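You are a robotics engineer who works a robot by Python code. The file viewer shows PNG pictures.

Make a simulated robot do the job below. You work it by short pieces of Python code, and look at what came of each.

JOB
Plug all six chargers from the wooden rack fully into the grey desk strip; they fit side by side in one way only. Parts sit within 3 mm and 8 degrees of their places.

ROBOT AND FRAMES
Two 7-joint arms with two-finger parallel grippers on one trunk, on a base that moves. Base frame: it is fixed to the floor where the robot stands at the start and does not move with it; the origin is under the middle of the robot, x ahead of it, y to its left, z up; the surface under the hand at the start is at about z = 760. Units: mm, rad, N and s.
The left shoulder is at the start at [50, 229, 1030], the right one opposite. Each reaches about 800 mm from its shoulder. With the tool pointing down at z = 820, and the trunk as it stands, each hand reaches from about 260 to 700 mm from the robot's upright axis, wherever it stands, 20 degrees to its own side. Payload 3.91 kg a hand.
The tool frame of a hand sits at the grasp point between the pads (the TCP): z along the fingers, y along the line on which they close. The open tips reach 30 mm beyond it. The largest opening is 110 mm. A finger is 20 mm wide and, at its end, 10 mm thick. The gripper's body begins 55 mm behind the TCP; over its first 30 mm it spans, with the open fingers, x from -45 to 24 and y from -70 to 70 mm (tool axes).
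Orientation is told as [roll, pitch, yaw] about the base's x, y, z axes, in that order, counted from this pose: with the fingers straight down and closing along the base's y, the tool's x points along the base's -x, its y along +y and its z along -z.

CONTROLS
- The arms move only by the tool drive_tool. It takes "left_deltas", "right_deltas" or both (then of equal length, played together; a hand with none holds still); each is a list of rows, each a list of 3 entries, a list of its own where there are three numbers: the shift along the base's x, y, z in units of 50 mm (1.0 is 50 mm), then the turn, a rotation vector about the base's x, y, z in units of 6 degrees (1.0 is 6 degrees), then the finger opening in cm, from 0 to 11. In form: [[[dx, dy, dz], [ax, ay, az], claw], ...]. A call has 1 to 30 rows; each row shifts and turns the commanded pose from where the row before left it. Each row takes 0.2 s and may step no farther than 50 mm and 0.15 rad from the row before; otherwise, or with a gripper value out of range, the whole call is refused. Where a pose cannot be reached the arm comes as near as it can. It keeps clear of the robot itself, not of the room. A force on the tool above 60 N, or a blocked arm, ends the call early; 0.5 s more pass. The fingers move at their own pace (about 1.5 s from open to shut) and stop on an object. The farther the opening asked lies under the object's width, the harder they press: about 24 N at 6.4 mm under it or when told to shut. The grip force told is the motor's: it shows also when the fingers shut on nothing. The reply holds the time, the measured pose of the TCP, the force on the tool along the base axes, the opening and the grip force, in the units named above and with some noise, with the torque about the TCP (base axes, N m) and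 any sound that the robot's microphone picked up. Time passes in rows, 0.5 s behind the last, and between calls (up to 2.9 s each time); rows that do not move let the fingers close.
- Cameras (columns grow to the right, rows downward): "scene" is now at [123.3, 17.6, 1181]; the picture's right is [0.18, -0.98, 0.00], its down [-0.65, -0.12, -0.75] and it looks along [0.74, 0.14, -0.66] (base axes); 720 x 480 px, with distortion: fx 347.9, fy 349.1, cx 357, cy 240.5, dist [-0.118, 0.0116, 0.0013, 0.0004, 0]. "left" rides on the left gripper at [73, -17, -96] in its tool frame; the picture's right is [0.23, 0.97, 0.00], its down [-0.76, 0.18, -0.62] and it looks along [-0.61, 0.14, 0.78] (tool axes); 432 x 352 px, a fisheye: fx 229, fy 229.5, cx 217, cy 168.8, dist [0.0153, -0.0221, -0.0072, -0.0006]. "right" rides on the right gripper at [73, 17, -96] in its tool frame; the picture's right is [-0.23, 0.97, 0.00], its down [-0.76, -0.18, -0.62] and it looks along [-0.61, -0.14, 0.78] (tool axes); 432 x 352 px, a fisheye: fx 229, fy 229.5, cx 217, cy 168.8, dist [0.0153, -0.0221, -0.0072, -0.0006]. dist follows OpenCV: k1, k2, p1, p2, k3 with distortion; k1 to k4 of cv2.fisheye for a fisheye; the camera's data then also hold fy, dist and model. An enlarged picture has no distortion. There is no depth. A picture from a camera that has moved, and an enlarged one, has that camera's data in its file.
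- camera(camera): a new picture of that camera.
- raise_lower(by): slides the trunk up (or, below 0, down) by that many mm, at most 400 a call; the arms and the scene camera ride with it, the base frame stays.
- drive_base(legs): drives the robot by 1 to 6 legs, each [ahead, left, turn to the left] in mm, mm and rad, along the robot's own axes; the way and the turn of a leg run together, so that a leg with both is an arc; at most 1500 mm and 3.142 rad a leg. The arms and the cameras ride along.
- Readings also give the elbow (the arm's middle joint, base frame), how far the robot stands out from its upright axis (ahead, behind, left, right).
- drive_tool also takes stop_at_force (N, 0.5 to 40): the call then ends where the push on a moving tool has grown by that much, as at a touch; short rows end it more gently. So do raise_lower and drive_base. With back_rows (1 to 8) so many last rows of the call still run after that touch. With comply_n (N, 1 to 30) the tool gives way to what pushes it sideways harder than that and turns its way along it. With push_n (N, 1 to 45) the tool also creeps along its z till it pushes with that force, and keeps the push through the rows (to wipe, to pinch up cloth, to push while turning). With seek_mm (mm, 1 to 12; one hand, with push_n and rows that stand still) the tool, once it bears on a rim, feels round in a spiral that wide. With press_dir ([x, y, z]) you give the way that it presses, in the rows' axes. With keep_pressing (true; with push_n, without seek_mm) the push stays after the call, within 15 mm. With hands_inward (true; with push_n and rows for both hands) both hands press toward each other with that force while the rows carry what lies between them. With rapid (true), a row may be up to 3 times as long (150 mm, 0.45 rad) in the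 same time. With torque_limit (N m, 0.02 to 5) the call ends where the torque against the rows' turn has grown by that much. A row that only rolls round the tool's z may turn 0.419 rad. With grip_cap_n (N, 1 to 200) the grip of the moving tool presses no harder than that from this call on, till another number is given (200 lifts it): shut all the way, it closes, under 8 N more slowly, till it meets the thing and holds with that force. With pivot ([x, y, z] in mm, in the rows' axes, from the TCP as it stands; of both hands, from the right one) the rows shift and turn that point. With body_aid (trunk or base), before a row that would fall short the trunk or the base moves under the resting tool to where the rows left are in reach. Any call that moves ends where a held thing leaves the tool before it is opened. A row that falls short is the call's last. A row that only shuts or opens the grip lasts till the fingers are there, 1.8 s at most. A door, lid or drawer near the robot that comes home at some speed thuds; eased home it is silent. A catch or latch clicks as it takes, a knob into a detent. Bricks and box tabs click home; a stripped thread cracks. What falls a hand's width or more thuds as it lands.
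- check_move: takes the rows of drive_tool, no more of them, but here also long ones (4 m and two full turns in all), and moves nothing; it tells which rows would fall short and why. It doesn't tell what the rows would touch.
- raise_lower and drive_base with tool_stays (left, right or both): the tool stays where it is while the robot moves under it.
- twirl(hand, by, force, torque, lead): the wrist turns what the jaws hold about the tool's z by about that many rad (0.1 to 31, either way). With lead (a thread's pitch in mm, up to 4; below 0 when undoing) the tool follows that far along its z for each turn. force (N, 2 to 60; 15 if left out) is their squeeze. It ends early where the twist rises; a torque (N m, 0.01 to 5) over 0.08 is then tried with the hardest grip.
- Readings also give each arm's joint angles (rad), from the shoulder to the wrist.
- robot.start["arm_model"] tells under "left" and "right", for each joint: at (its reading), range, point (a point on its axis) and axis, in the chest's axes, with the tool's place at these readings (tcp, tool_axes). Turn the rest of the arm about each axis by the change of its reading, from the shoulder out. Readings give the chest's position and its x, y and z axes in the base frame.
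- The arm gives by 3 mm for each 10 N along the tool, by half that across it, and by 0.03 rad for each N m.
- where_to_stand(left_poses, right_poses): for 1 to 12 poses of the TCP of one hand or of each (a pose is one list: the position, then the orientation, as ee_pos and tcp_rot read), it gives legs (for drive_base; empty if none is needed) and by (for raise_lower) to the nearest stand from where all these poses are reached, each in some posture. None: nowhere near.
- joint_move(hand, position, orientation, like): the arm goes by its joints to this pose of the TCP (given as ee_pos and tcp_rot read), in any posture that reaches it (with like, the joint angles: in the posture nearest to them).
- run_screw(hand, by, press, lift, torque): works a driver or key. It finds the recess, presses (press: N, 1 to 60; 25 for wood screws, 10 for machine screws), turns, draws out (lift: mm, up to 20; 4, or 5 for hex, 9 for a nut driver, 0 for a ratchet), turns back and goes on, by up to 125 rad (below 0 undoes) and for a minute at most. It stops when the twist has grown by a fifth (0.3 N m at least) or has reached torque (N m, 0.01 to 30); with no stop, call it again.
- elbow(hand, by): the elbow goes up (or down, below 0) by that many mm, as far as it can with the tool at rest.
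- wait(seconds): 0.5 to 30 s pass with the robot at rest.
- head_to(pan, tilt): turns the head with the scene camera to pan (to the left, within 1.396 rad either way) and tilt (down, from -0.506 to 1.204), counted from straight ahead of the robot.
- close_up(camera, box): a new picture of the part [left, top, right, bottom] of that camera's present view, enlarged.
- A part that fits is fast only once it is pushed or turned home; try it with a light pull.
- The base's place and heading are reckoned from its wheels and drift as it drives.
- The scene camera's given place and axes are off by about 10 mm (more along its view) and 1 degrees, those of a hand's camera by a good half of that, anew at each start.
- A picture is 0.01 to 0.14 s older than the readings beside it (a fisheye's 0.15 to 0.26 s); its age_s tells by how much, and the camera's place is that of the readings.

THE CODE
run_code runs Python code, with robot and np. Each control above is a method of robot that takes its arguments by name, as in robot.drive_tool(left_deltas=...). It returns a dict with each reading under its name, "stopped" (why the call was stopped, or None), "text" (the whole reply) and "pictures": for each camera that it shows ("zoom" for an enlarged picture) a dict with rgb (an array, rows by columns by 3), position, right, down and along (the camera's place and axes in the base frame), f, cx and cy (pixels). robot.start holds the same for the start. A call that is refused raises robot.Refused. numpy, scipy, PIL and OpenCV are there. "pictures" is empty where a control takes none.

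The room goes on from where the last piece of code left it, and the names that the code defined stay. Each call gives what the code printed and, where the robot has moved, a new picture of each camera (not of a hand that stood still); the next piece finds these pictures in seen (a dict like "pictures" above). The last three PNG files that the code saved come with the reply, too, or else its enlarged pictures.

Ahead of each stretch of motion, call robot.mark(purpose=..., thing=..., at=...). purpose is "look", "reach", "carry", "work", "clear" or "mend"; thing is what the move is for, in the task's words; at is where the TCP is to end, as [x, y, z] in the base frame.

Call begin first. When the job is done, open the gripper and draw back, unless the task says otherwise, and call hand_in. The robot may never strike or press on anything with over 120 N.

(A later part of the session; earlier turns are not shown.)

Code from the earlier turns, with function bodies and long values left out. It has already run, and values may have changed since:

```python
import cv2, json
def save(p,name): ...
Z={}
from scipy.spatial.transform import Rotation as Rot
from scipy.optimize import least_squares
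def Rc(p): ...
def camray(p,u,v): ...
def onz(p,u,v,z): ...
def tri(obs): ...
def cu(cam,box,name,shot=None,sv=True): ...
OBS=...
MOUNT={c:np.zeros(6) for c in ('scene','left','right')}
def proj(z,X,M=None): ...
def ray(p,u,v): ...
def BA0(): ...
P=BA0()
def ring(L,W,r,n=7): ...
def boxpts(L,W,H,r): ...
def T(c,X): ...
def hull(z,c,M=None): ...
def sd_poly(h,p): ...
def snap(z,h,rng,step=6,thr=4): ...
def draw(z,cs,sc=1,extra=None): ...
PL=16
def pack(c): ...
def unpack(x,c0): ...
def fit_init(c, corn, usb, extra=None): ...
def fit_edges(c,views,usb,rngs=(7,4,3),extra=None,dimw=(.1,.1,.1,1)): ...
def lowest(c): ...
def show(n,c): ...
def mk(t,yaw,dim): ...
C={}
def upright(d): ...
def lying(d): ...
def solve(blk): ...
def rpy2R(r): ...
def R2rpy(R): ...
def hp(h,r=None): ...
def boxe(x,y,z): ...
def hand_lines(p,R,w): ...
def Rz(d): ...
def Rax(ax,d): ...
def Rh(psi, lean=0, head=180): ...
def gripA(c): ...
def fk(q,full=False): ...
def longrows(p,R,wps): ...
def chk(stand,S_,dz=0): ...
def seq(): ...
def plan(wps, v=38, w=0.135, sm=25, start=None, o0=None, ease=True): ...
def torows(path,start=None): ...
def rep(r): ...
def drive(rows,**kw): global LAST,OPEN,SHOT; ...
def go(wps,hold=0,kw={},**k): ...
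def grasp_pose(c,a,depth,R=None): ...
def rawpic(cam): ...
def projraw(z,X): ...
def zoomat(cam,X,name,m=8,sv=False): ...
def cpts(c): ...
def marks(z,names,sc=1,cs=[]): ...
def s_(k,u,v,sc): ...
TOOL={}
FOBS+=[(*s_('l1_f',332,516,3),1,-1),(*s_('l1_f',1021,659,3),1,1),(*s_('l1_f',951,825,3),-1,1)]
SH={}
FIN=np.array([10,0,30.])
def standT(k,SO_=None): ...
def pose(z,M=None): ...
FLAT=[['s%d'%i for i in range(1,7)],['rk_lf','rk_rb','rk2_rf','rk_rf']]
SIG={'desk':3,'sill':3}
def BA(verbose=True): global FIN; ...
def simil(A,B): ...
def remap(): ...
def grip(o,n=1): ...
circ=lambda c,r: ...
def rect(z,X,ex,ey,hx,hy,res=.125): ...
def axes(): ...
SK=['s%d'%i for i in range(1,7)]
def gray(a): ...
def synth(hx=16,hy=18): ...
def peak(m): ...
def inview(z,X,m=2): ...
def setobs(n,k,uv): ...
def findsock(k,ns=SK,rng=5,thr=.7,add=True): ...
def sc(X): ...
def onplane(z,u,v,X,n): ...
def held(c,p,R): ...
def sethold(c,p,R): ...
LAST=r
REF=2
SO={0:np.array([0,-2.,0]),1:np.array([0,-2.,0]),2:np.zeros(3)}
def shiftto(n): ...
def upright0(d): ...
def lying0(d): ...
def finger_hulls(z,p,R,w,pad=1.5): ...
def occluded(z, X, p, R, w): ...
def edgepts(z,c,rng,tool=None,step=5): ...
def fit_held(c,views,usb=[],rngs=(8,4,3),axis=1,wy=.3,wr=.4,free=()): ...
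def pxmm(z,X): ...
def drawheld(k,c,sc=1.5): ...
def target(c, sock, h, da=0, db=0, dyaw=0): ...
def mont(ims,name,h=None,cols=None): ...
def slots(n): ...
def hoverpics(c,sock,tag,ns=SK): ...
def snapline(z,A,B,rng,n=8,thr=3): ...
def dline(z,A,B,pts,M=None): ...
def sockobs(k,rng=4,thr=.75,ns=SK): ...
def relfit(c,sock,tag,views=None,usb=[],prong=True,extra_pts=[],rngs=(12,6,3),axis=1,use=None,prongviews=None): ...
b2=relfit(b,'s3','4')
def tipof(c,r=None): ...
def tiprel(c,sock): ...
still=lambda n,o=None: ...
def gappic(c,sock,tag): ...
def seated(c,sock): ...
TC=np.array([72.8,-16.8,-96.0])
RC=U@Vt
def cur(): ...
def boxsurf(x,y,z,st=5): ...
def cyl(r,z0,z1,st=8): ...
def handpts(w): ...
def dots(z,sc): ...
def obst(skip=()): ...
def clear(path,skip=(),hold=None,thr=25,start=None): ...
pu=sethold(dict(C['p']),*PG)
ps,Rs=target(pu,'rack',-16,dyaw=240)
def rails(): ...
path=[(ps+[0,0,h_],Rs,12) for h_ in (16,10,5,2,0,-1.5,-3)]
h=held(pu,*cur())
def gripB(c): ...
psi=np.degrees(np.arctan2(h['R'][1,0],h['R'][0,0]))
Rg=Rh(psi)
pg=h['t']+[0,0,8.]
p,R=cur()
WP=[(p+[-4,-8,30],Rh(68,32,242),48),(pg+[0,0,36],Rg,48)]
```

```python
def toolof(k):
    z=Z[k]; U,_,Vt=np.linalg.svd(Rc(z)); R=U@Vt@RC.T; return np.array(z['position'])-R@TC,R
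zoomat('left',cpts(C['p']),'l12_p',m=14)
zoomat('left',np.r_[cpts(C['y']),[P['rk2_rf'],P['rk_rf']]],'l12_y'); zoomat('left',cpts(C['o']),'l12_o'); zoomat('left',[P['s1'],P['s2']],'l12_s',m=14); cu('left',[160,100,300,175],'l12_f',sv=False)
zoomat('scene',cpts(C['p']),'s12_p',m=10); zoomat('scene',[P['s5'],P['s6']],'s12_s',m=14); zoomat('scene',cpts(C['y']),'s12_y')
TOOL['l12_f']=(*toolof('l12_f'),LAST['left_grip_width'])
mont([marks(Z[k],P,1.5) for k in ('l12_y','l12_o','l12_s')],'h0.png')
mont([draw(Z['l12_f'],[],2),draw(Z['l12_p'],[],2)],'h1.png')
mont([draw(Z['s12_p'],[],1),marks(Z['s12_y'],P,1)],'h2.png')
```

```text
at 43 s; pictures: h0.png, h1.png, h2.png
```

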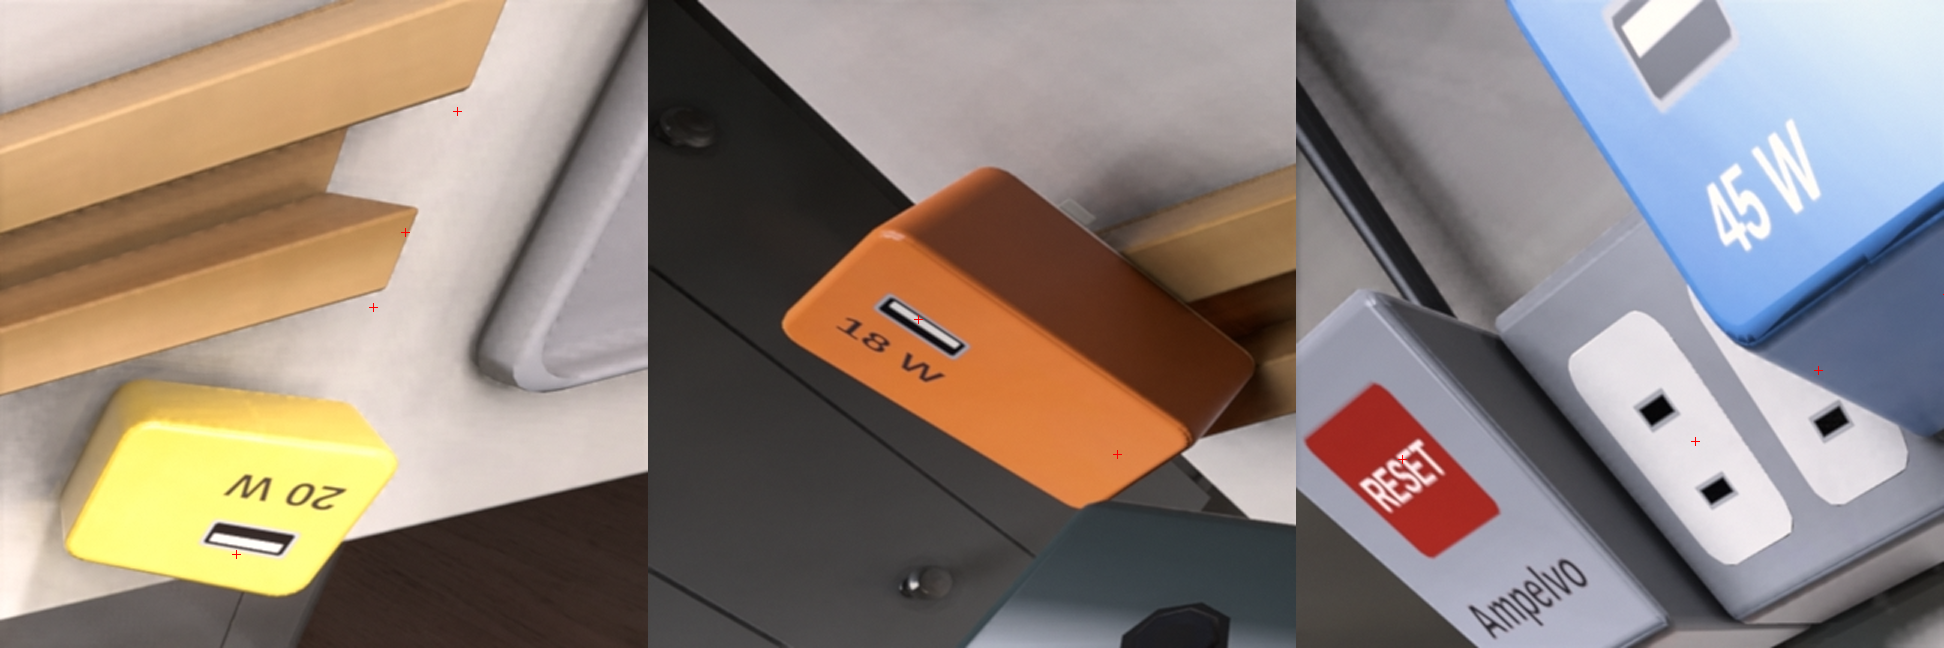

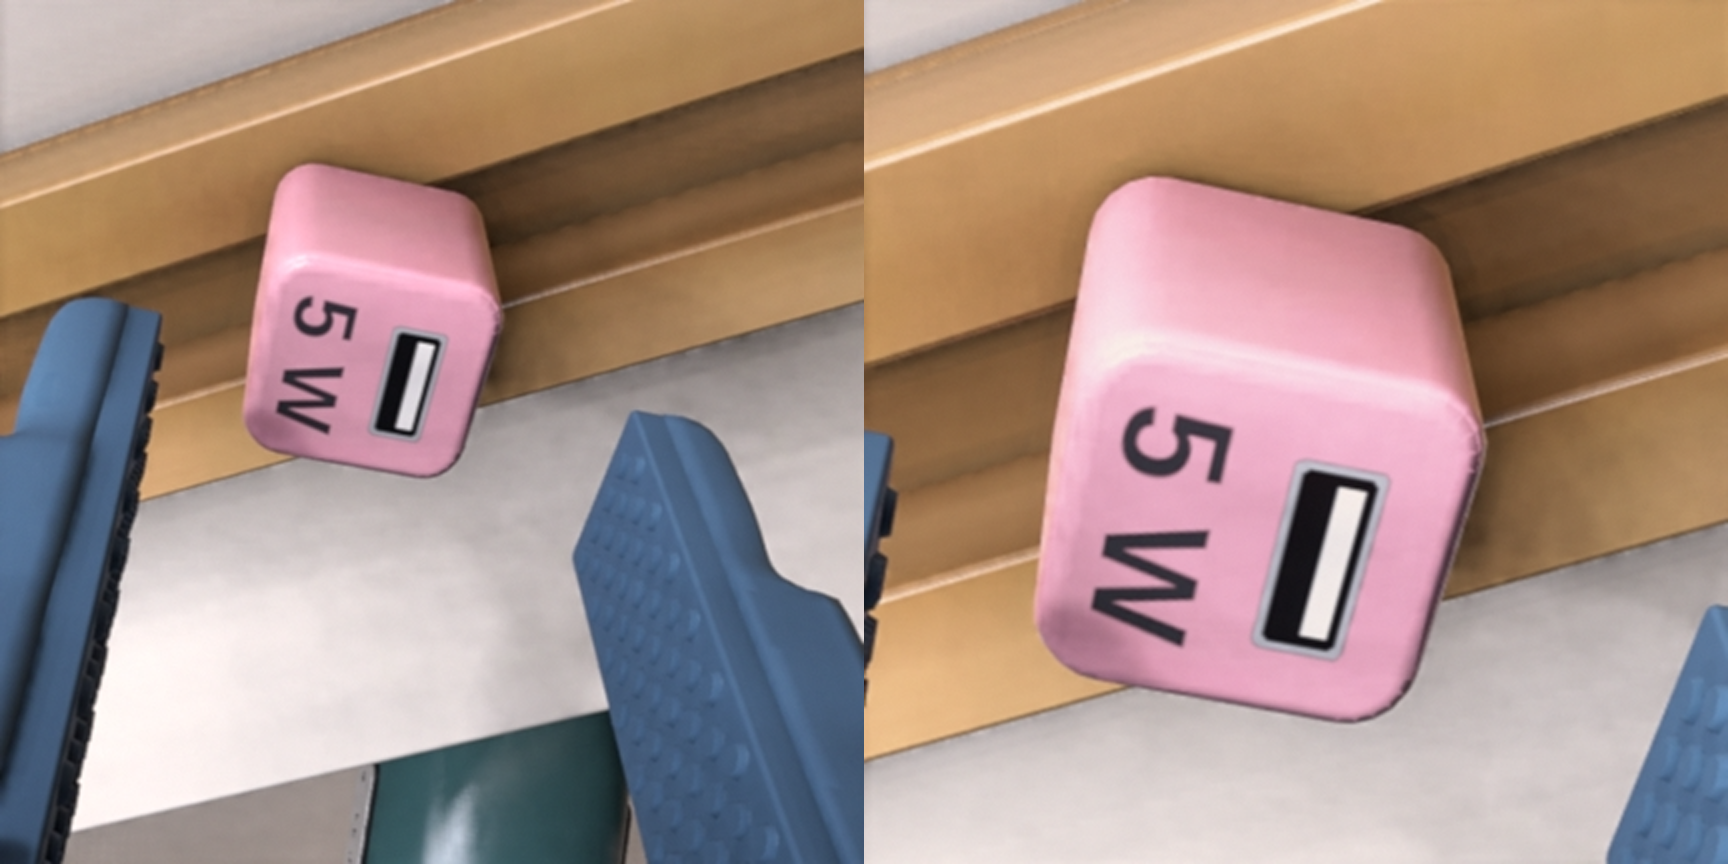

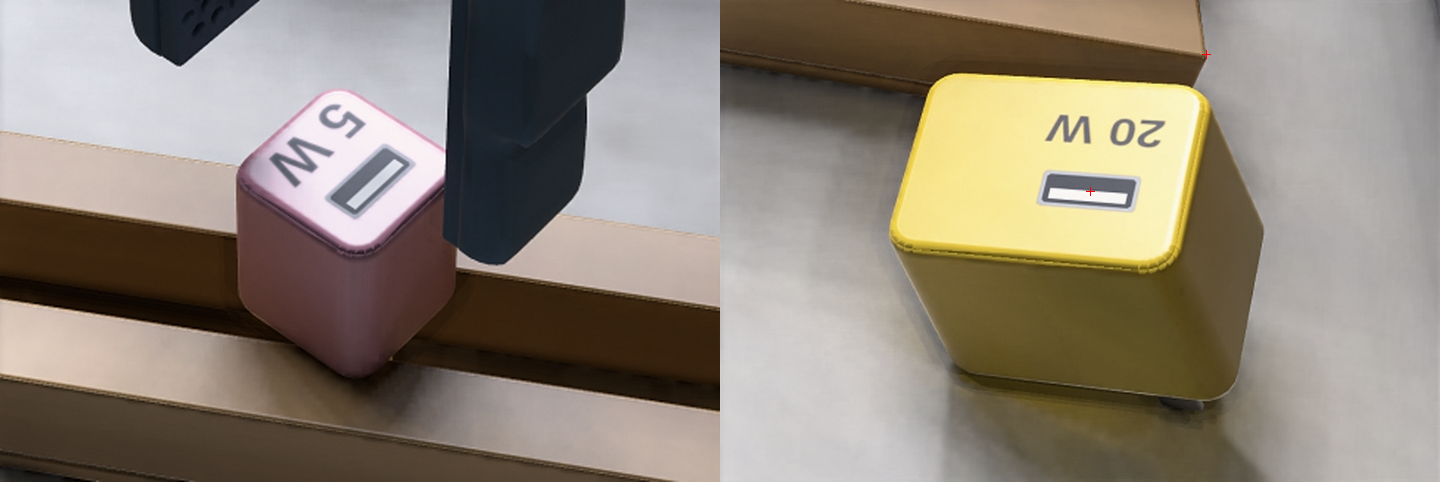

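```python
OBS['y_usb']+=[s_('l12_y',250,540,1.5),('s12_y',1089-720,191)]; OBS['rk_rf']+=[s_('l12_y',385,289,1.5),('s12_y',1205-720,55)]
OBS['rk_rb']+=[s_('l12_y',418,209,1.5)]; OBS['rk2_rf']+=[s_('l12_y',467,89,1.5)]; OBS['o_usb']+=[s_('l12_o',923-648,326,1.5)]
OBS['reset']+=[s_('l12_s',1401-1296,470,1.5)]; OBS['p_usb']+=[s_('l9_p',409,623,2)]
OBS['p2_usb']=[s_('l12_p',1321-864,560,2),s_('l12_f',408,385,2),('s12_p',370,182)]
for k in ('l12_s','s12_s','l4_s','s4_z','s4_h'): findsock(k,ns=[n for n in SK if n!='s3'])
for k in ('l1_f','l9_f','l12_f'): TOOL[k]=(*toolof(k),TOOL[k][2])
FOBS+=[(*s_('l12_f',162,314,2),1,-1),(*s_('l12_f',635,410,2),1,1),(*s_('l12_f',573,557,2),-1,1)]
import inspect
src_old=None
def BA(verbose=True):
    global FIN
    names=[n for n in OBS if len(OBS[n])>1]; X0=[P[n] if n in P else tri([(Z[k],u,v) for k,u,v in OBS[n]])[0] for n in names]
    shots=sorted({Z[o[0]]['shot'] for n in names for o in OBS[n]}); stands=sorted({Z[o[0]]['stand'] for n in names for o in OBS[n]}-{REF})
    cams=('scene','left','right'); i1=21; i2=i1+6*len(shots); i3=i2+3*len(stands)
    bypic={}
    for i,n in enumerate(names):
        for k,u,v in OBS[n]: bypic.setdefault(k,[]).append((i,u,v,SIG.get(n,1.0)))
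    bypic={k:np.array(v) for k,v in bypic.items()}
    sg={'s':np.array([.5,.5,.5,.0015,.0015,.0015]),'l':np.array([.7,.7,.7,.003,.003,.003]),'r':np.array([.7,.7,.7,.003,.003,.003])}
    def unp(x): return dict(m={c:x[6*i:6*i+6] for i,c in enumerate(cams)},sh={s:x[i1+6*i:i1+6*i+6] for i,s in enumerate(shots)},so={**{s:x[i2+3*i:i2+3*i+3] for i,s in enumerate(stands)},REF:np.zeros(3)})
    def res(x):
        M=unp(x); X=x[i3:].reshape(-1,3); f=x[18:21]
        r=[M['m']['scene']/np.array([6,6,10,.012,.012,.012]),M['m']['left']/np.array([3.5,3.5,5,.008,.008,.008]),M['m']['right']/np.array([3.5,3.5,5,.008,.008,.008]),(f-[9.5,0.8,29.5])/[.7,.7,.7]]
        for s in shots: r.append(M['sh'][s]/sg[s[0]])
        for s in stands: r.append(M['so'][s]/[20,20,.03])
        for k,a in bypic.items(): r.append(((proj(Z[k],X[a[:,0].astype(int)],M)-a[:,1:3])/a[:,3:]).ravel())
        M2=dict(M,sh={},so={REF:np.zeros(3)})
        for k,u,v,sx,sy in FOBS:
            p,R,w=TOOL[k]; r.append((proj(Z[k],p+R@[sx*f[0],sy*(w/2+f[1]),f[2]],M2)[0]-[u,v])/1.0)
        for g in FLAT:
            zs=np.array([X[names.index(n),2] for n in g if n in names]); r.append((zs-zs.mean())/.1)
        return np.concatenate(r)
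    x0=np.concatenate([MOUNT[c] for c in cams]+[FIN]+[SH.get(s,np.zeros(6)) for s in shots]+[SO.get(s,np.zeros(3)) for s in stands]+X0)
    s=least_squares(res,x0,loss='soft_l1',f_scale=2,x_scale='jac',max_nfev=25); x=s.x; M=unp(x)
    MOUNT.update(M['m']); SH.update(M['sh']); SO.update(M['so']); FIN=x[18:21]
    old={n:P[n].copy() for n in names if n in P}
    for i,n in enumerate(names): P[n]=x[i3+3*i:i3+3*i+3]
    cov=np.linalg.pinv(s.jac.T@s.jac); sd=np.sqrt(np.diag(cov))
    for i,c in enumerate(cams): print(c,MOUNT[c][:3],np.degrees(MOUNT[c][3:]),'sd',sd[6*i:6*i+3])
    print('fin',FIN,'cost',round(s.cost,1))
    print({k:(v[:3].round(1).tolist(),np.degrees(v[3:]).round(2).tolist()) for k,v in SH.items() if k in shots and np.abs(v/sg[k[0]]).max()>1.2})
    for i,n in enumerate(names):
        e={k:(proj(Z[k],P[n])[0]-[u,v]).round(1).tolist() for k,u,v in OBS[n]}; bad={k:v for k,v in e.items() if np.hypot(*v)>2}
        if verbose or bad: print(n,P[n],'moved',P[n]-old.get(n,P[n]),bad)
for n in ('sill_tf','sill_bf','sill_tb'): OBS.pop(n,None)
BA()
for n in 'oygk': shiftto(n)
C['b']=seated(b2,'s3')
c=C['p']; c['t']=c['t']+P['p2_usb']-T(c,[*c['usb'],0])[0]
C['p']=fit_edges(c,['l12_p','s12_p'],OBS['p2_usb'],rngs=(6,4,3),extra=upright0); show('p',C['p'])
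mont([draw(Z['l12_p'],[C['p']],1.5),draw(Z['s12_p'],[C['p']],1.5)],'h0.png')
```

```text
l12_s {'s1': (0.97, np.float32(-3.4), np.float32(-0.72)), 's2': (0.62, np.float32(-3.57), np.float32(0.01))}
s12_s {'s5': (0.89, np.float32(0.03), np.float32(-0.05)), 's6': (0.96, np.float32(0.08), np.float32(-0.03))}
l4_s {'s1': (0.25, 5.0, np.float32(-3.72)), 's2': (0.19, np.float32(0.8), np.float32(4.22)), 's4': (0.96, np.float32(-0.13), np.float32(0.1))}
s4_z {'s2': (0.92, np.float32(-0.02), np.float32(0.02))}
s4_h {'s2': (0.93, np.float32(0.01), np.float32(-0.01)), 's4': (0.91, np.float32(0.12), np.float32(-0.03))}
scene [ 4.94 -1.56 10.43] [0.61 0.05 0.27] sd [1.22 1.15 1.5 ]
left [-4.34  0.    3.64] [0.1  0.09 0.7 ] sd [0.36 0.52 0.83]
right [-0.88  4.59  1.85] [0.2  0.43 0.81] sd [1.44 1.7  1.47]
fin [ 9.71  0.84 29.32] cost 47.1
{'left1': ([-0.3, -0.9, -0.1], [0.03, 0.13, -0.1]), 'left6': ([-0.5, 0.2, -0.7], [0.21, 0.07, -0.03]), 'left18': ([0.4, -0.2, 0.1], [-0.01, -0.43, 0.56])}
o_usb [549.89 269.24 809.83] moved [ 0.53  0.61 -0.21] {}
b_usb [460.85 179.6  816.76] moved [ 0.42  0.86 -0.31] {}
y_usb [468.05 -70.63 800.44] moved [-0.08  0.44 -0.13] {'l12_y': [-2.0, 0.6]}
p_usb [796.76 250.37 805.67] moved [ 1.23  0.21 -0.4 ] {}
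reset [669.33 248.58 805.76] moved [ 0.88  0.42 -0.27] {}
s1 [661.97 200.13 790.36] moved [0.16 0.26 0.17] {}
s2 [663.13 165.15 790.36] moved [0.13 0.23 0.16] {}
s3 [664.17 132.2  790.37] moved [0.04 0.22 0.17] {}
s4 [665.87  81.27 790.35] moved [0.11 0.16 0.14] {}
s5 [667.5   29.31 790.36] moved [-0.05  0.17  0.16] {}
s6 [669.53 -33.64 790.38] moved [-0.12  0.09  0.17] {}
desk [410.55 305.77 759.02] moved [ 0.57  0.79 -0.13] {}
rk_lf [495.51 294.25 782.43] moved [ 0.48  0.67 -0.09] {}
rk_rb [522.56 -94.02 782.41] moved [ 0.06  0.27 -0.1 ] {}
rk2_rf [541.49 -93.23 782.43] moved [-0.42  0.5  -0.07] {}
scr_r [671.48 -66.15 764.52] moved [-0.37  0.1   0.3 ] {}
rk_rf [508.56 -94.44 782.42] moved [-0.25  0.35 -0.07] {'s2_y': [-0.7, 2.3]}
g_usb [761.72 -51.35 818.93] moved [-0.01 -0.1   0.15] {}
k_usb [755.4   24.06 770.86] moved [ 0.13 -0.03  0.07] {}
p2_usb [524.69  91.55 812.43] moved [0. 0. 0.] {}
p t [526.44  95.47 811.44] dim [25.97 27.27 28.13  5.34] usb [0.2  4.42] a [-0.885, 0.466, -0.017] c [-0.017, 0.003, 1.0] mad 0.34 low (np.float64(783.0599074467144), array([767.4 , 767.33, 767.29, 767.22]))
at 43 s; pictures: h0.png
```

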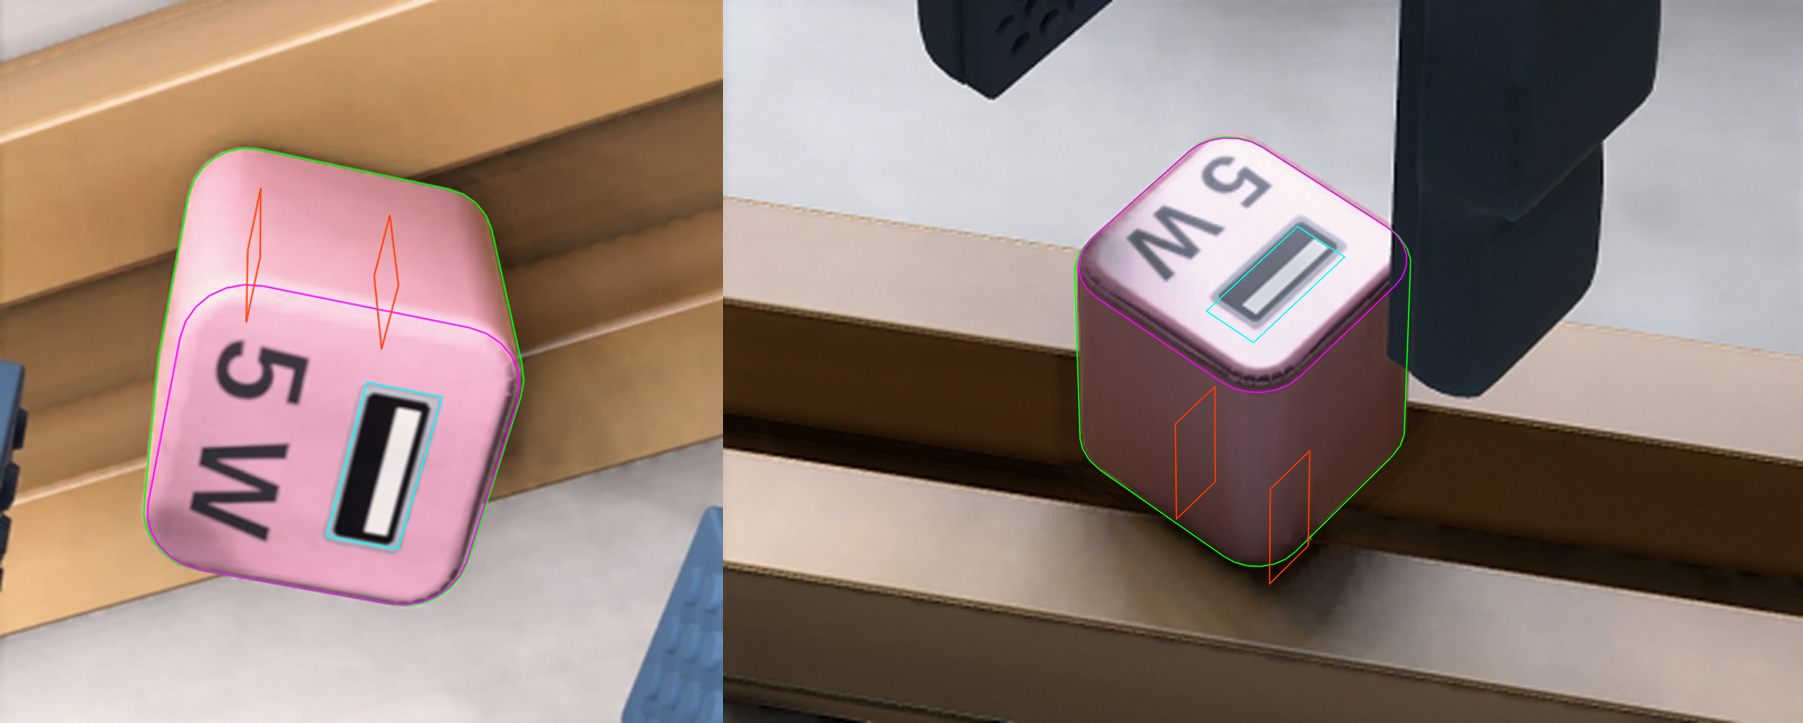

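```python
c=C['p']; c['dim'][:3]=[25.7,27.3,28.7]; c['usb'][0]=0; c['pa']=0; c['R']=Rz(152.2); c['t']=np.array([526.6,95.2,811.5])
Rg=Rh(152.2); pg=c['t']+[0,0,8]
robot.mark(purpose='reach',thing='purple 5 W charger',at=pg.tolist())
r=go([(pg,Rg,40)],v=16)
p,R=cur(); e=(pg-p)@R; print('off',e)
assert np.abs(e).max()<3
r=grip(12,2)
pu=sethold(dict(c),*cur()); pu['ht'][1]=0; pu['hR']=np.diag([-1,1,-1.]); print(pu['ht'])
pt,Rt=target(pu,'s2',7); print(pt,R2rpy(Rt))
p,R=cur()
WP=[(p+[0,0,30],R,12),(np.array([590,140,885.]),Rh(212),12),(pt+[-6,6,42],Rh(268),12),(pt+[0,2,22],Rt,12),(pt+[0,0.5,0],Rt,12)]
bst=clear(plan(WP,sm=14),skip='p',hold=pu)
```

```text
t 44.1 stopped None | pos [526.2, 94.5, 819.3] rot [-0.002, -0.003, 2.652] F [-0.2, -0.4, 0.2] T [-0.03, 0.01, 0.01] w 39.8 gf 0.1 q [1.845, 1.312, -1.981, 2.276, -1.609, 1.417, 1.035] elbow [494.6, 387.9, 1056.8] chest [87.7, 28.7, 1038.8]
  >> left joints allow a turn about the tool's z of: [4.014, -1.92] / stops so far: 1
  err [ 0.62 -1.   -1.53] [ 0.08  0.19 -0.22]
off [-1.02 -0.6  -1.53]
t 44.9 stopped None | pos [526.2, 94.5, 819.5] rot [-0.002, -0.003, 2.652] F [0.3, -0.5, 0.4] T [0.0, -0.04, -0.04] w 25.7 gf 23.8 q [1.845, 1.312, -1.981, 2.276, -1.609, 1.417, 1.035] elbow [494.6, 387.9, 1056.8] chest [87.7, 28.7, 1038.8]
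  >> left joints allow a turn about the tool's z of: [4.014, -1.92] / stops so far: 1
[-1.03  0.    6.64]
[663.1  166.18 848.7 ] [ 0.    0.   -1.54]
clearance {('prong', 'rail2'): (2.4, 0.3), ('held', 'b'): (2.5, 18.7), ('prong', 'rail1'): (3.8, 0.0), ('held', 'rail2'): (4.4, 0.0), ('held', 'rail1'): (4.5, 0.0), ('fing', 'b'): (6.4, 18.7), ('prong', 'strip'): (7.0, 18.7), ('prong', 'b'): (9.1, 14.3), ('fing', 'rail1'): (9.8, 0.0), ('fing', 'rail2'): (9.8, 0.0), ('prong', 'desk'): (9.9, 0.0), ('held', 'strip'): (23.0, 18.7)} rows 19
at 45 s; pictures: scene, left
```

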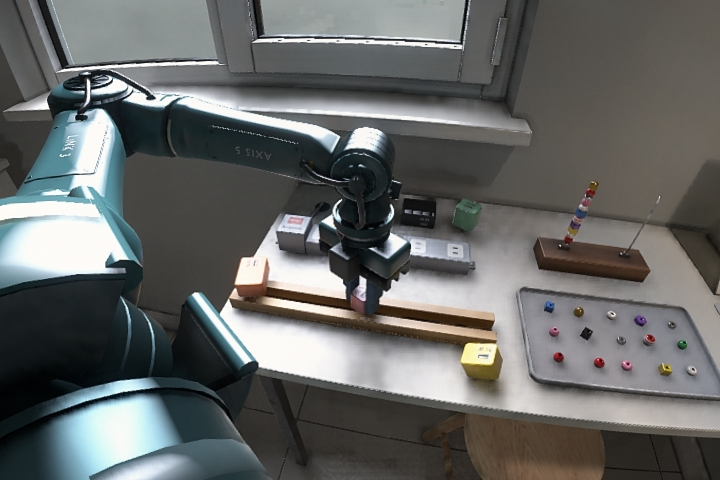

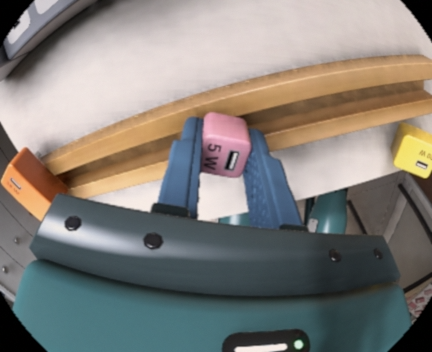

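```python
pu['dim'][1]=26.2
zoomat('left',cpts(held(pu,*cur())),'l13_h',m=10); TOOL['l13_h']=(*toolof('l13_h'),LAST['left_grip_width'])
pu1=fit_held(pu,['l13_h'],rngs=(14,6,3)); mont([drawheld('l13_h',pu,1.5),drawheld('l13_h',pu1,1.5)],'h2.png')
pu['ht']=(pu['ht']+pu1['ht'])/2; pu['ht'][1]=0
pt,Rt=target(pu,'s2',7,da=-2)
robot.mark(purpose='carry',thing='purple 5 W charger',at=target(pu,'s2',-16)[0].tolist())
p,R=cur()
WP=[(p+[0,0,30],R,12),(np.array([590,142,885.]),Rh(212),12),(pt+[-6,6,42],Rh(268),12),(pt+[0,1.5,22],Rt,12),(pt,Rt,12)]
r=go(WP,sm=14,hold=1)
```

```text
held ht [ 1.65 -0.    5.28] hR [[-0.999, -0.0, 0.044], [-0.0, 1.0, -0.0], [-0.044, -0.0, -0.999]] dim [25.69 26.22 28.69  5.34] mad 0.11 {'l13_h': 79}
t 49.1 stopped None | pos [662.2, 166.8, 848.8] rot [0.003, 0.005, -1.539] F [-0.4, -0.4, 0.6] T [-0.02, 0.02, -0.01] w 25.7 gf 24.0 q [1.812, 1.382, -1.827, 1.805, -1.536, 1.545, 2.59] elbow [481.7, 404.4, 1049.6] chest [88.4, 27.4, 1034.7]
  >> left joints allow a turn about the tool's z of: [5.585, -0.349] / stops so far: 1
  err [ 0.44 -0.15  0.39] [ 0.26 -0.12 -0.1 ]
at 49 s; pictures: scene, left, h2.png
```

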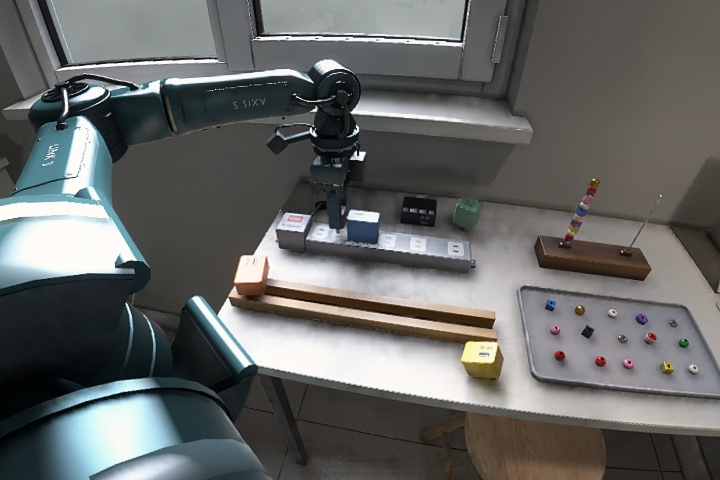

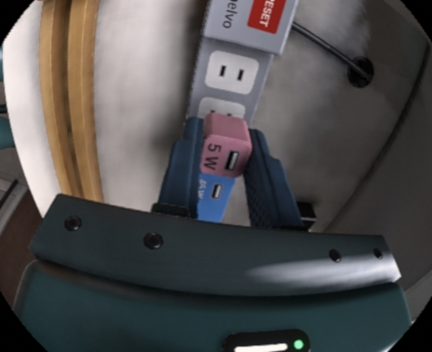

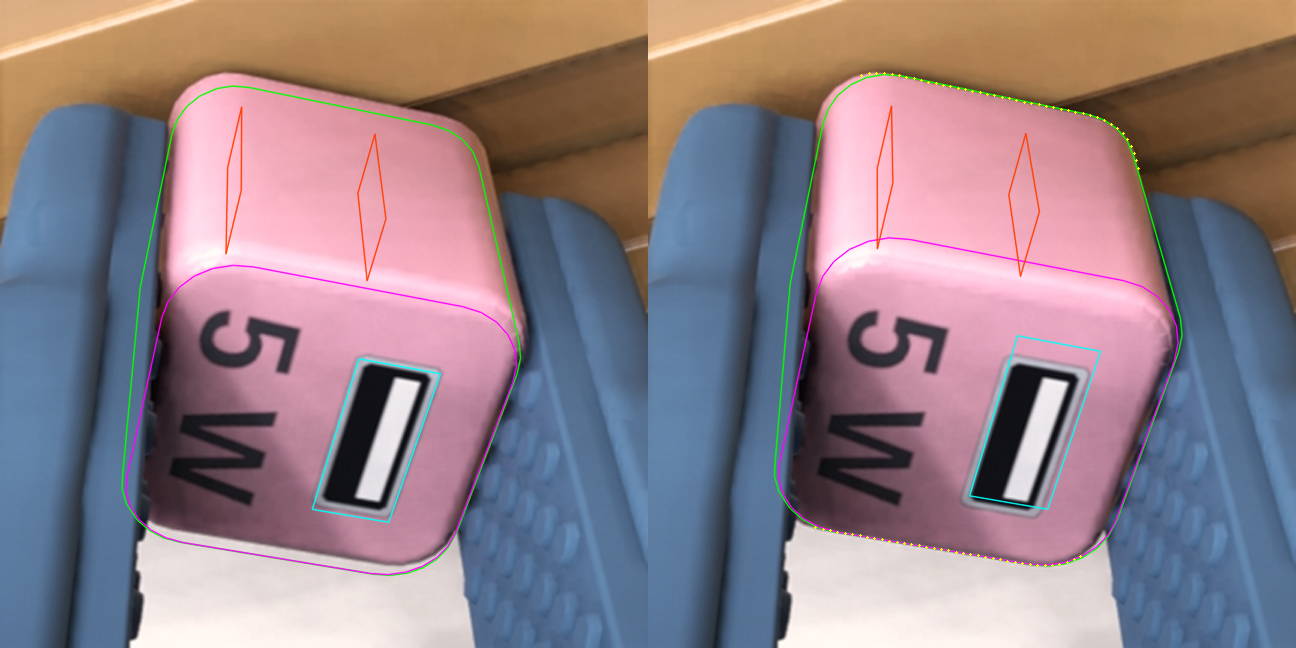

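```python
def hoverpics(c,sock,tag,ns=SK):
    p,R=cur(); h=held(c,p,R); w=LAST['left_grip_width']; ex,ey=axes()
    zoomat('scene',np.r_[cpts(h),[P[sock]-22*ey]],'s%s_h'%tag,m=5); zoomat('scene',[P[sock]-45*ex-20*ey,P[sock]+45*ex+[0,0,25]],'s%s_z'%tag,m=2)
    zoomat('left',cpts(h),'l%s_h'%tag,m=10); zoomat('left',[P[sock]+i*70*ex+j*20*ey for i in(-1,1) for j in(-1,1)],'l%s_s'%tag,m=2)
    try: zoomat('right',np.r_[cpts(h),[P[sock]]],'r%s_h'%tag,m=3)
    except Exception as e: print('right',e)
    for k in ('s%s_h','s%s_z','l%s_h','l%s_s','r%s_h'): TOOL[k%tag]=(p,R,w)
    return h
h=hoverpics(pu,'s2','14'); print(tiprel(pu,'s2'))
mont([draw(Z['s14_z'],[h],1.4,slots('s2')),marks(Z['s14_h'],SK,1.4,[h])],'h0.png')
mont([marks(Z[k],SK+['reset'],1.5,[h]) for k in ('l14_h','l14_s','r14_h')],'h1.png')
```

```text
right 435 is not a number from 0 to 432
[-2.24 -0.73  7.78]
Traceback (most recent call last):
  File "code52", line 12, in <module>
    mont([marks(Z[k],SK+['reset'],1.5,[h]) for k in ('l14_h','l14_s','r14_h')],'h1.png')
                ~^^^
KeyError: 'r14_h'
at 49 s; pictures: h0.png
```

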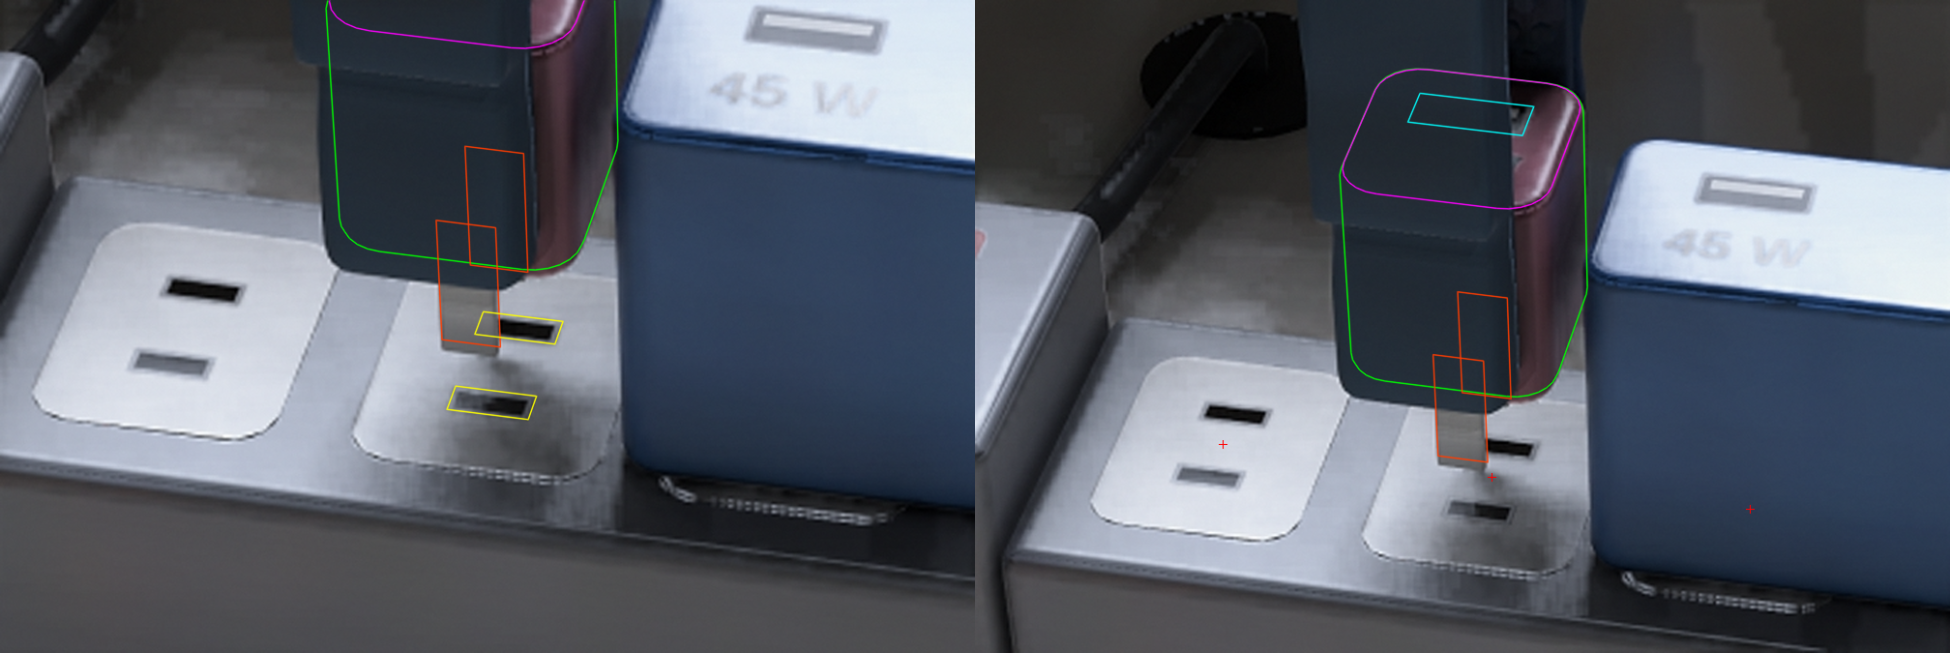

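```python
# USB template from a good view
zz=Z['l12_p']; Xu=onz(zz,*OBS['p2_usb'][0][1:],P['p2_usb'][2]); TU=gray(rect(zz,Xu,Rz(152.2)[:,0],Rz(152.2)[:,1],8.5,4.5))
def findusb(k,c,rng=3,thr=.6):
    z=Z[k]; X=T(c,[*c['usb'],0])[0]
    if not inview(z,X,10): return []
    g=gray(rect(z,X,c['R'][:,0],c['R'][:,1],8.5+rng,4.5+rng)); mx,a,b_=peak(cv2.matchTemplate(g,TU,cv2.TM_CCOEFF_NORMED))
    print('usb',k,round(mx,2),round(float(a),2),round(float(b_),2))
    return [(k,*proj(z,X+a*c['R'][:,0]+b_*c['R'][:,1])[0])] if mx>thr else []
def relfit(c,sock,tag,axis=1,rngs=(10,6,3),use=None,extra_pts=[],prong=True,views=None,prongviews=None,usbv=None,lines=[]):
    views=views or [k%tag for k in ('s%s_h','l%s_h','r%s_h') if k%tag in Z]
    allv=[k for k in Z if k[1:].startswith(tag+'_')]; p,R,w=TOOL['l%s_h'%tag]; p,R=toolof('l%s_h'%tag); lshot=Z['l%s_h'%tag]['shot']
    shots=sorted({Z[k]['shot'] for k in allv}-{lshot})
    for s in shots+[lshot]: SH[s]=np.zeros(6)
    so=sum([sockobs(k,ns=use or SK,thr=.8) for k in allv],[])+list(extra_pts)
    sg={'s':[.5,.5,.5,.002,.002,.002],'r':[1,1,1,.004,.004,.004]}
    pa0=c.get('pa',c['usb'][0]); ex,ey=axes(); zl=Z['l%s_h'%tag]; pose(zl); RL=zl['R0']; oL=np.array(zl['position'])
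    usb=sum([findusb(k,held(c,p,R)) for k in (usbv if usbv is not None else ['l%s_h'%tag])],[])
    def un(x):
        dR=Rot.from_rotvec(x[3:6]).as_matrix(); p1=p+x[:3]; R1=dR@R
        d=dict(c); d['ht']=c['ht']+x[6:9]; d['hR']=Rot.from_rotvec(x[9:12]).as_matrix()@c['hR']; d['pa']=pa0+x[12]; d['usb']=c['usb']+[x[12],x[13]]; d['dim']=c['dim']+np.r_[x[14:17],0]
        m=MOUNT['left']; o=oL+RL@m[:3]; Rr=RL@Rot.from_rotvec(m[3:]).as_matrix(); o=p1+dR@(o-p); Rr=dR@Rr
        sl=np.r_[RL.T@(o-oL),Rot.from_matrix(RL.T@Rr).as_rotvec()]-m
        return held(d,p1,R1),dict(m=MOUNT,so=SO,sh={**SH,lshot:sl,**{s:x[17+6*i:23+6*i] for i,s in enumerate(shots)}}),(p1,R1,w)
    def pedges(d,k):
        H=d['dim'][2]; pa=d['pa']; f=lambda a,zz,y:T(d,[pa+a,y,-H-zz])[0]; side=np.sign((pose(Z[k])[0]-d['t'])@d['R'][:,0])
        yl,yr=(-7.1,-5.6) if side>0 else (-5.6,-7.1)
        return [(f(-3.15,11.5,yl),f(-3.15,15,yl)),(f(3.15,11.5,yr),f(3.15,15,yr)),(f(-2.3,16,-7.1),f(2.3,16,-7.1))]
    x=np.zeros(17+6*len(shots))
    for it,rng in enumerate(rngs):
        d,M,tool=un(x); SH.update(M['sh'])
        pts={k:edgepts(Z[k],d,rng*(1 if it else pxmm(Z[k],p)/5),tool) for k in views}; pe=[]
        if prong and it>0:
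            for k in (prongviews or ['s%s_z'%tag]):
                for j,(A,B) in enumerate(pedges(d,k)): pe.append((k,j,snapline(Z[k],A,B,min(rng,5),5)[0]))
        def res(x):
            d,M,_=un(x); o=[]
            for k in views:
                if len(pts[k]): o.append(sd_poly(hull(Z[k],d,M),pts[k])/max(.3*pxmm(Z[k],p),1)*.5)
            for k,X,uv in so: o.append((proj(Z[k],X,M)[0]-uv)/max(.08*pxmm(Z[k],X),.5))
            for k,A,B,q in lines: o.append(dline(Z[k],A,B,q,M)/(.3*pxmm(Z[k],A)))
            for k,u,v in usb: o.append((proj(Z[k],T(d,[*d['usb'],0]),M)[0]-[u,v])/(.15*pxmm(Z[k],p)))
            for k,j,q in pe: o.append(dline(Z[k],*pedges(d,k)[j],q,M)/(.25*pxmm(Z[k],p)))
            ax=d['hR'][:,axis]; cen=d['ht']-d['hR'][:,2]*d['dim'][2]/2
            o+=[x[:3]/1.3,x[3:6]/.008,x[6:9]/1.5,x[9:12]/.015,[cen[1]/.25,ax[0]/.005,ax[2]/.005],x[12:14]/.4,x[14:17]/.3]+[x[17+6*i:23+6*i]/sg[s[0]] for i,s in enumerate(shots)]
            return np.concatenate(o)
        s=least_squares(res,x,loss='soft_l1',f_scale=1,x_scale='jac',max_nfev=30); x=s.x
    d,M,tool=un(x); SH.update(M['sh']); Rw=np.stack([ex,ey,[0,0,1]],1)
    tipf=lambda x:(T(un(x)[0],[un(x)[0]['pa'],0,-un(x)[0]['dim'][2]-PL])[0]-P[sock])@Rw
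    J=np.stack([(tipf(x+1e-4*e)-tipf(x))/1e-4 for e in np.eye(len(x))],1); sd=np.sqrt(np.diag(J@np.linalg.pinv(s.jac.T@s.jac)@J.T))
    print('socks',[k for k,_,_ in so],'hand err',x[:3],np.degrees(x[3:6]),'in hand',d['ht'],np.degrees(x[9:12]),'pa',round(d['pa'],2),'usb',d['usb'],'dim',d['dim'])
    print('TIP along,across,up',tipf(x),'sd',sd,'rot',np.degrees(Rot.from_matrix(Rw.T@d['R']).as_rotvec()))
    ims=[]
    for k in ['s%s_z'%tag]+views+['l%s_s'%tag]:
        im=draw(Z[k],[d],1.5,sum([slots(n) for n in (use or SK) if inview(Z[k],P[n],-50)],[])+[np.array([A,B]) for kk,A,B,q in lines if kk==k])
        for q in pts.get(k,[]): cv2.circle(im,tuple(int(round((a+.5)*1.5-.5)) for a in q),1,(255,255,255),-1)
        ims.append(im)
    mont(ims[:2],'h0.png'); mont(ims[2:],'h1.png')
    true=(d['ht'].copy(),d['hR'].copy()); c2=sethold(dict(d),p,R); c2['true']=true
    return c2
pu2=relfit(pu,'s2','14',use=['s1','s2','s4'])
```

```text
usb l14_h 0.82 0.34 -0.06
socks ['s14_h', 's14_z', 'l14_s'] hand err [ 0.27 -0.4  -1.1 ] [-0.18 -0.18 -0.22] in hand [ 0.37 -0.15  5.64] [0.03 0.84 0.  ] pa 0.13 usb [0.13 4.42] dim [25.25 26.31 28.72  5.34]
TIP along,across,up [-2.08  0.78  6.6 ] sd [0.21 0.4  0.39] rot [ 0.27  0.91 -0.32]
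at 49 s; pictures: h0.png, h1.png
```

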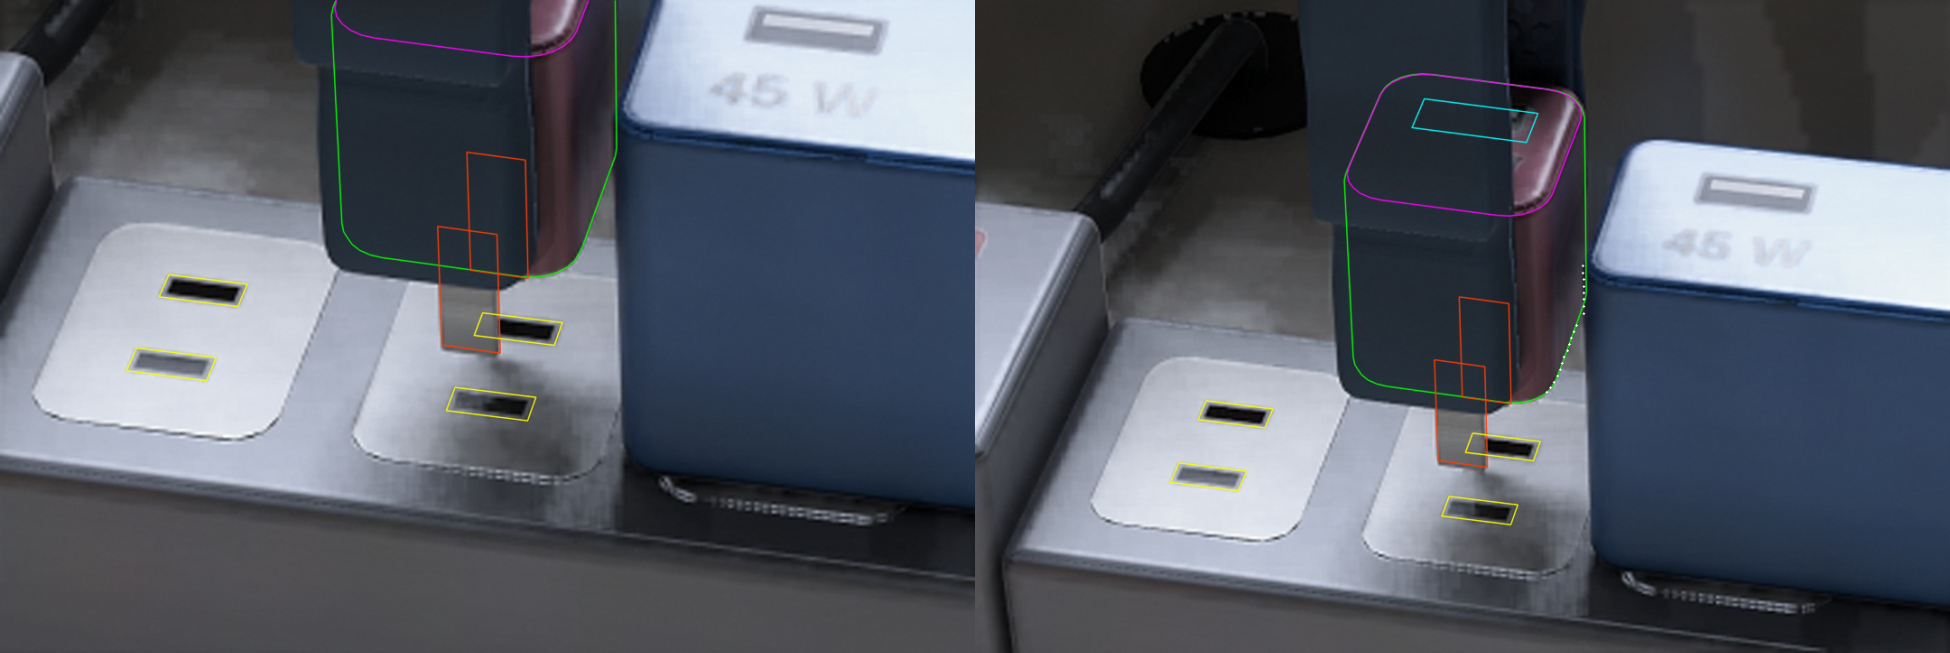

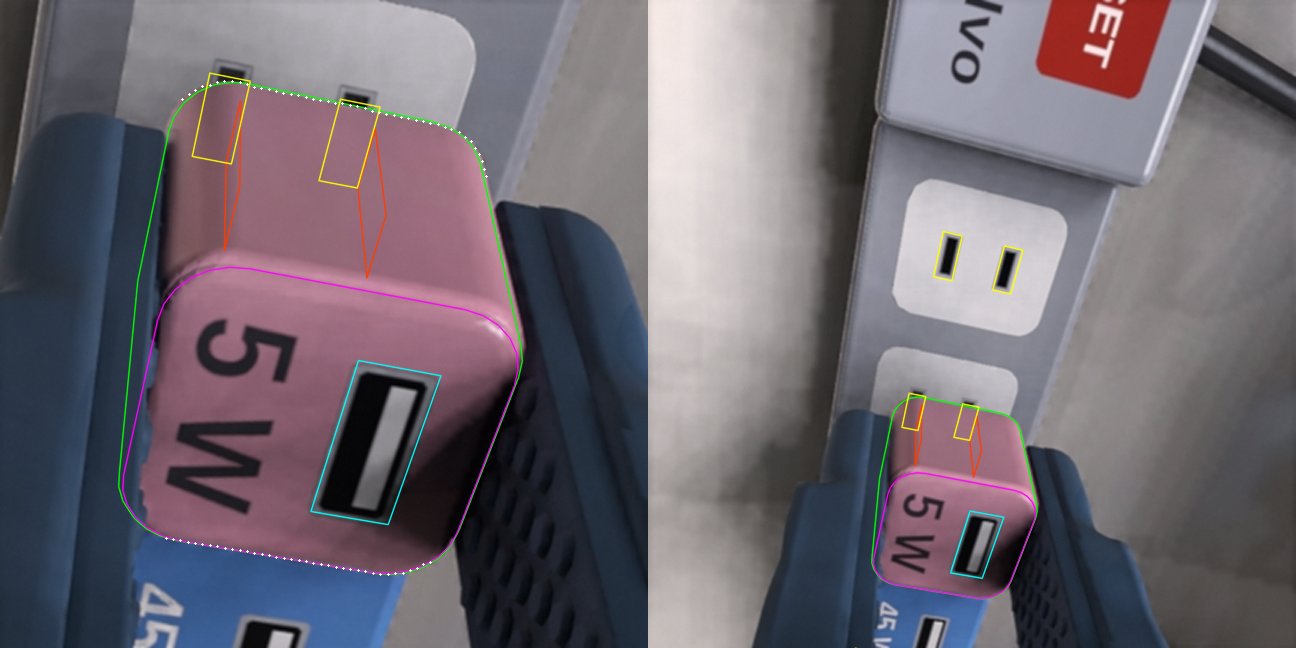

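```python
def soften(c,f=.5):
    # keep the measured prong tip, trust only part of the measured tilt
    p,R=cur(); h=held(c,p,R); ex,ey=axes(); Rw=np.stack([ex,ey,[0,0,1]],1); tip=T(h,[h['pa'],0,-h['dim'][2]-PL])[0]
    rv=Rot.from_matrix(h['R']@Rw.T).as_rotvec(); h['R']=Rot.from_rotvec(rv*f).as_matrix()@Rw; h['t']=tip-h['R']@np.array([h['pa'],0,-h['dim'][2]-PL]); return sethold(h,p,R)
def tiprel(c,sock):
    ex,ey=axes(); h=held(c,*cur()); return (T(h,[h.get('pa',h['usb'][0]),0,-h['dim'][2]-PL])[0]-P[sock])@np.stack([ex,ey,[0,0,1]],1)
pu3=soften(pu2)
robot.mark(purpose='work',thing='purple 5 W charger',at=target(pu3,'s2',-16)[0].tolist())
path=[(*target(pu3,'s2',h_),12) for h_ in (4,2,0.5,-1.5,-4,-6)]
r=drive(torows(path),stop_at_force=9); tp=tiprel(pu3,'s2'); print(tp)
if tp[2]<-2.2:
    r=drive(still(11),push_n=32,comply_n=4); print(tiprel(pu3,'s2'))
gappic(pu3,'s2','15')
```

```text
t 50.5 stopped None | pos [662.1, 165.1, 840.0] rot [0.006, -0.007, -1.538] F [3.2, 1.4, 2.8] T [0.04, -0.13, 0.0] w 25.7 gf 24.4 q [1.787, 1.386, -1.834, 1.808, -1.545, 1.506, 2.592] elbow [479.6, 405.9, 1044.2] chest [88.2, 27.4, 1034.8]
  >> left joints allow a turn about the tool's z of: [5.585, -0.349] / stops so far: 1
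[ 0.11 -0.07 -3.12]
t 53.1 stopped None | pos [662.7, 164.7, 825.0] rot [0.001, -0.007, -1.537] F [0.1, 3.0, 28.8] T [0.07, 0.01, -0.03] w 25.7 gf 24.2 q [1.751, 1.379, -1.838, 1.794, -1.553, 1.47, 2.587] elbow [481.4, 402.8, 1041.3] chest [86.0, 27.8, 1034.1]
  >> left joints allow a turn about the tool's z of: [5.585, -0.349] / heard: snap / stops so far: 1
[ -1.58  -0.62 -16.49]
at 53 s; pictures: scene, left, h0.png, h1.png
```

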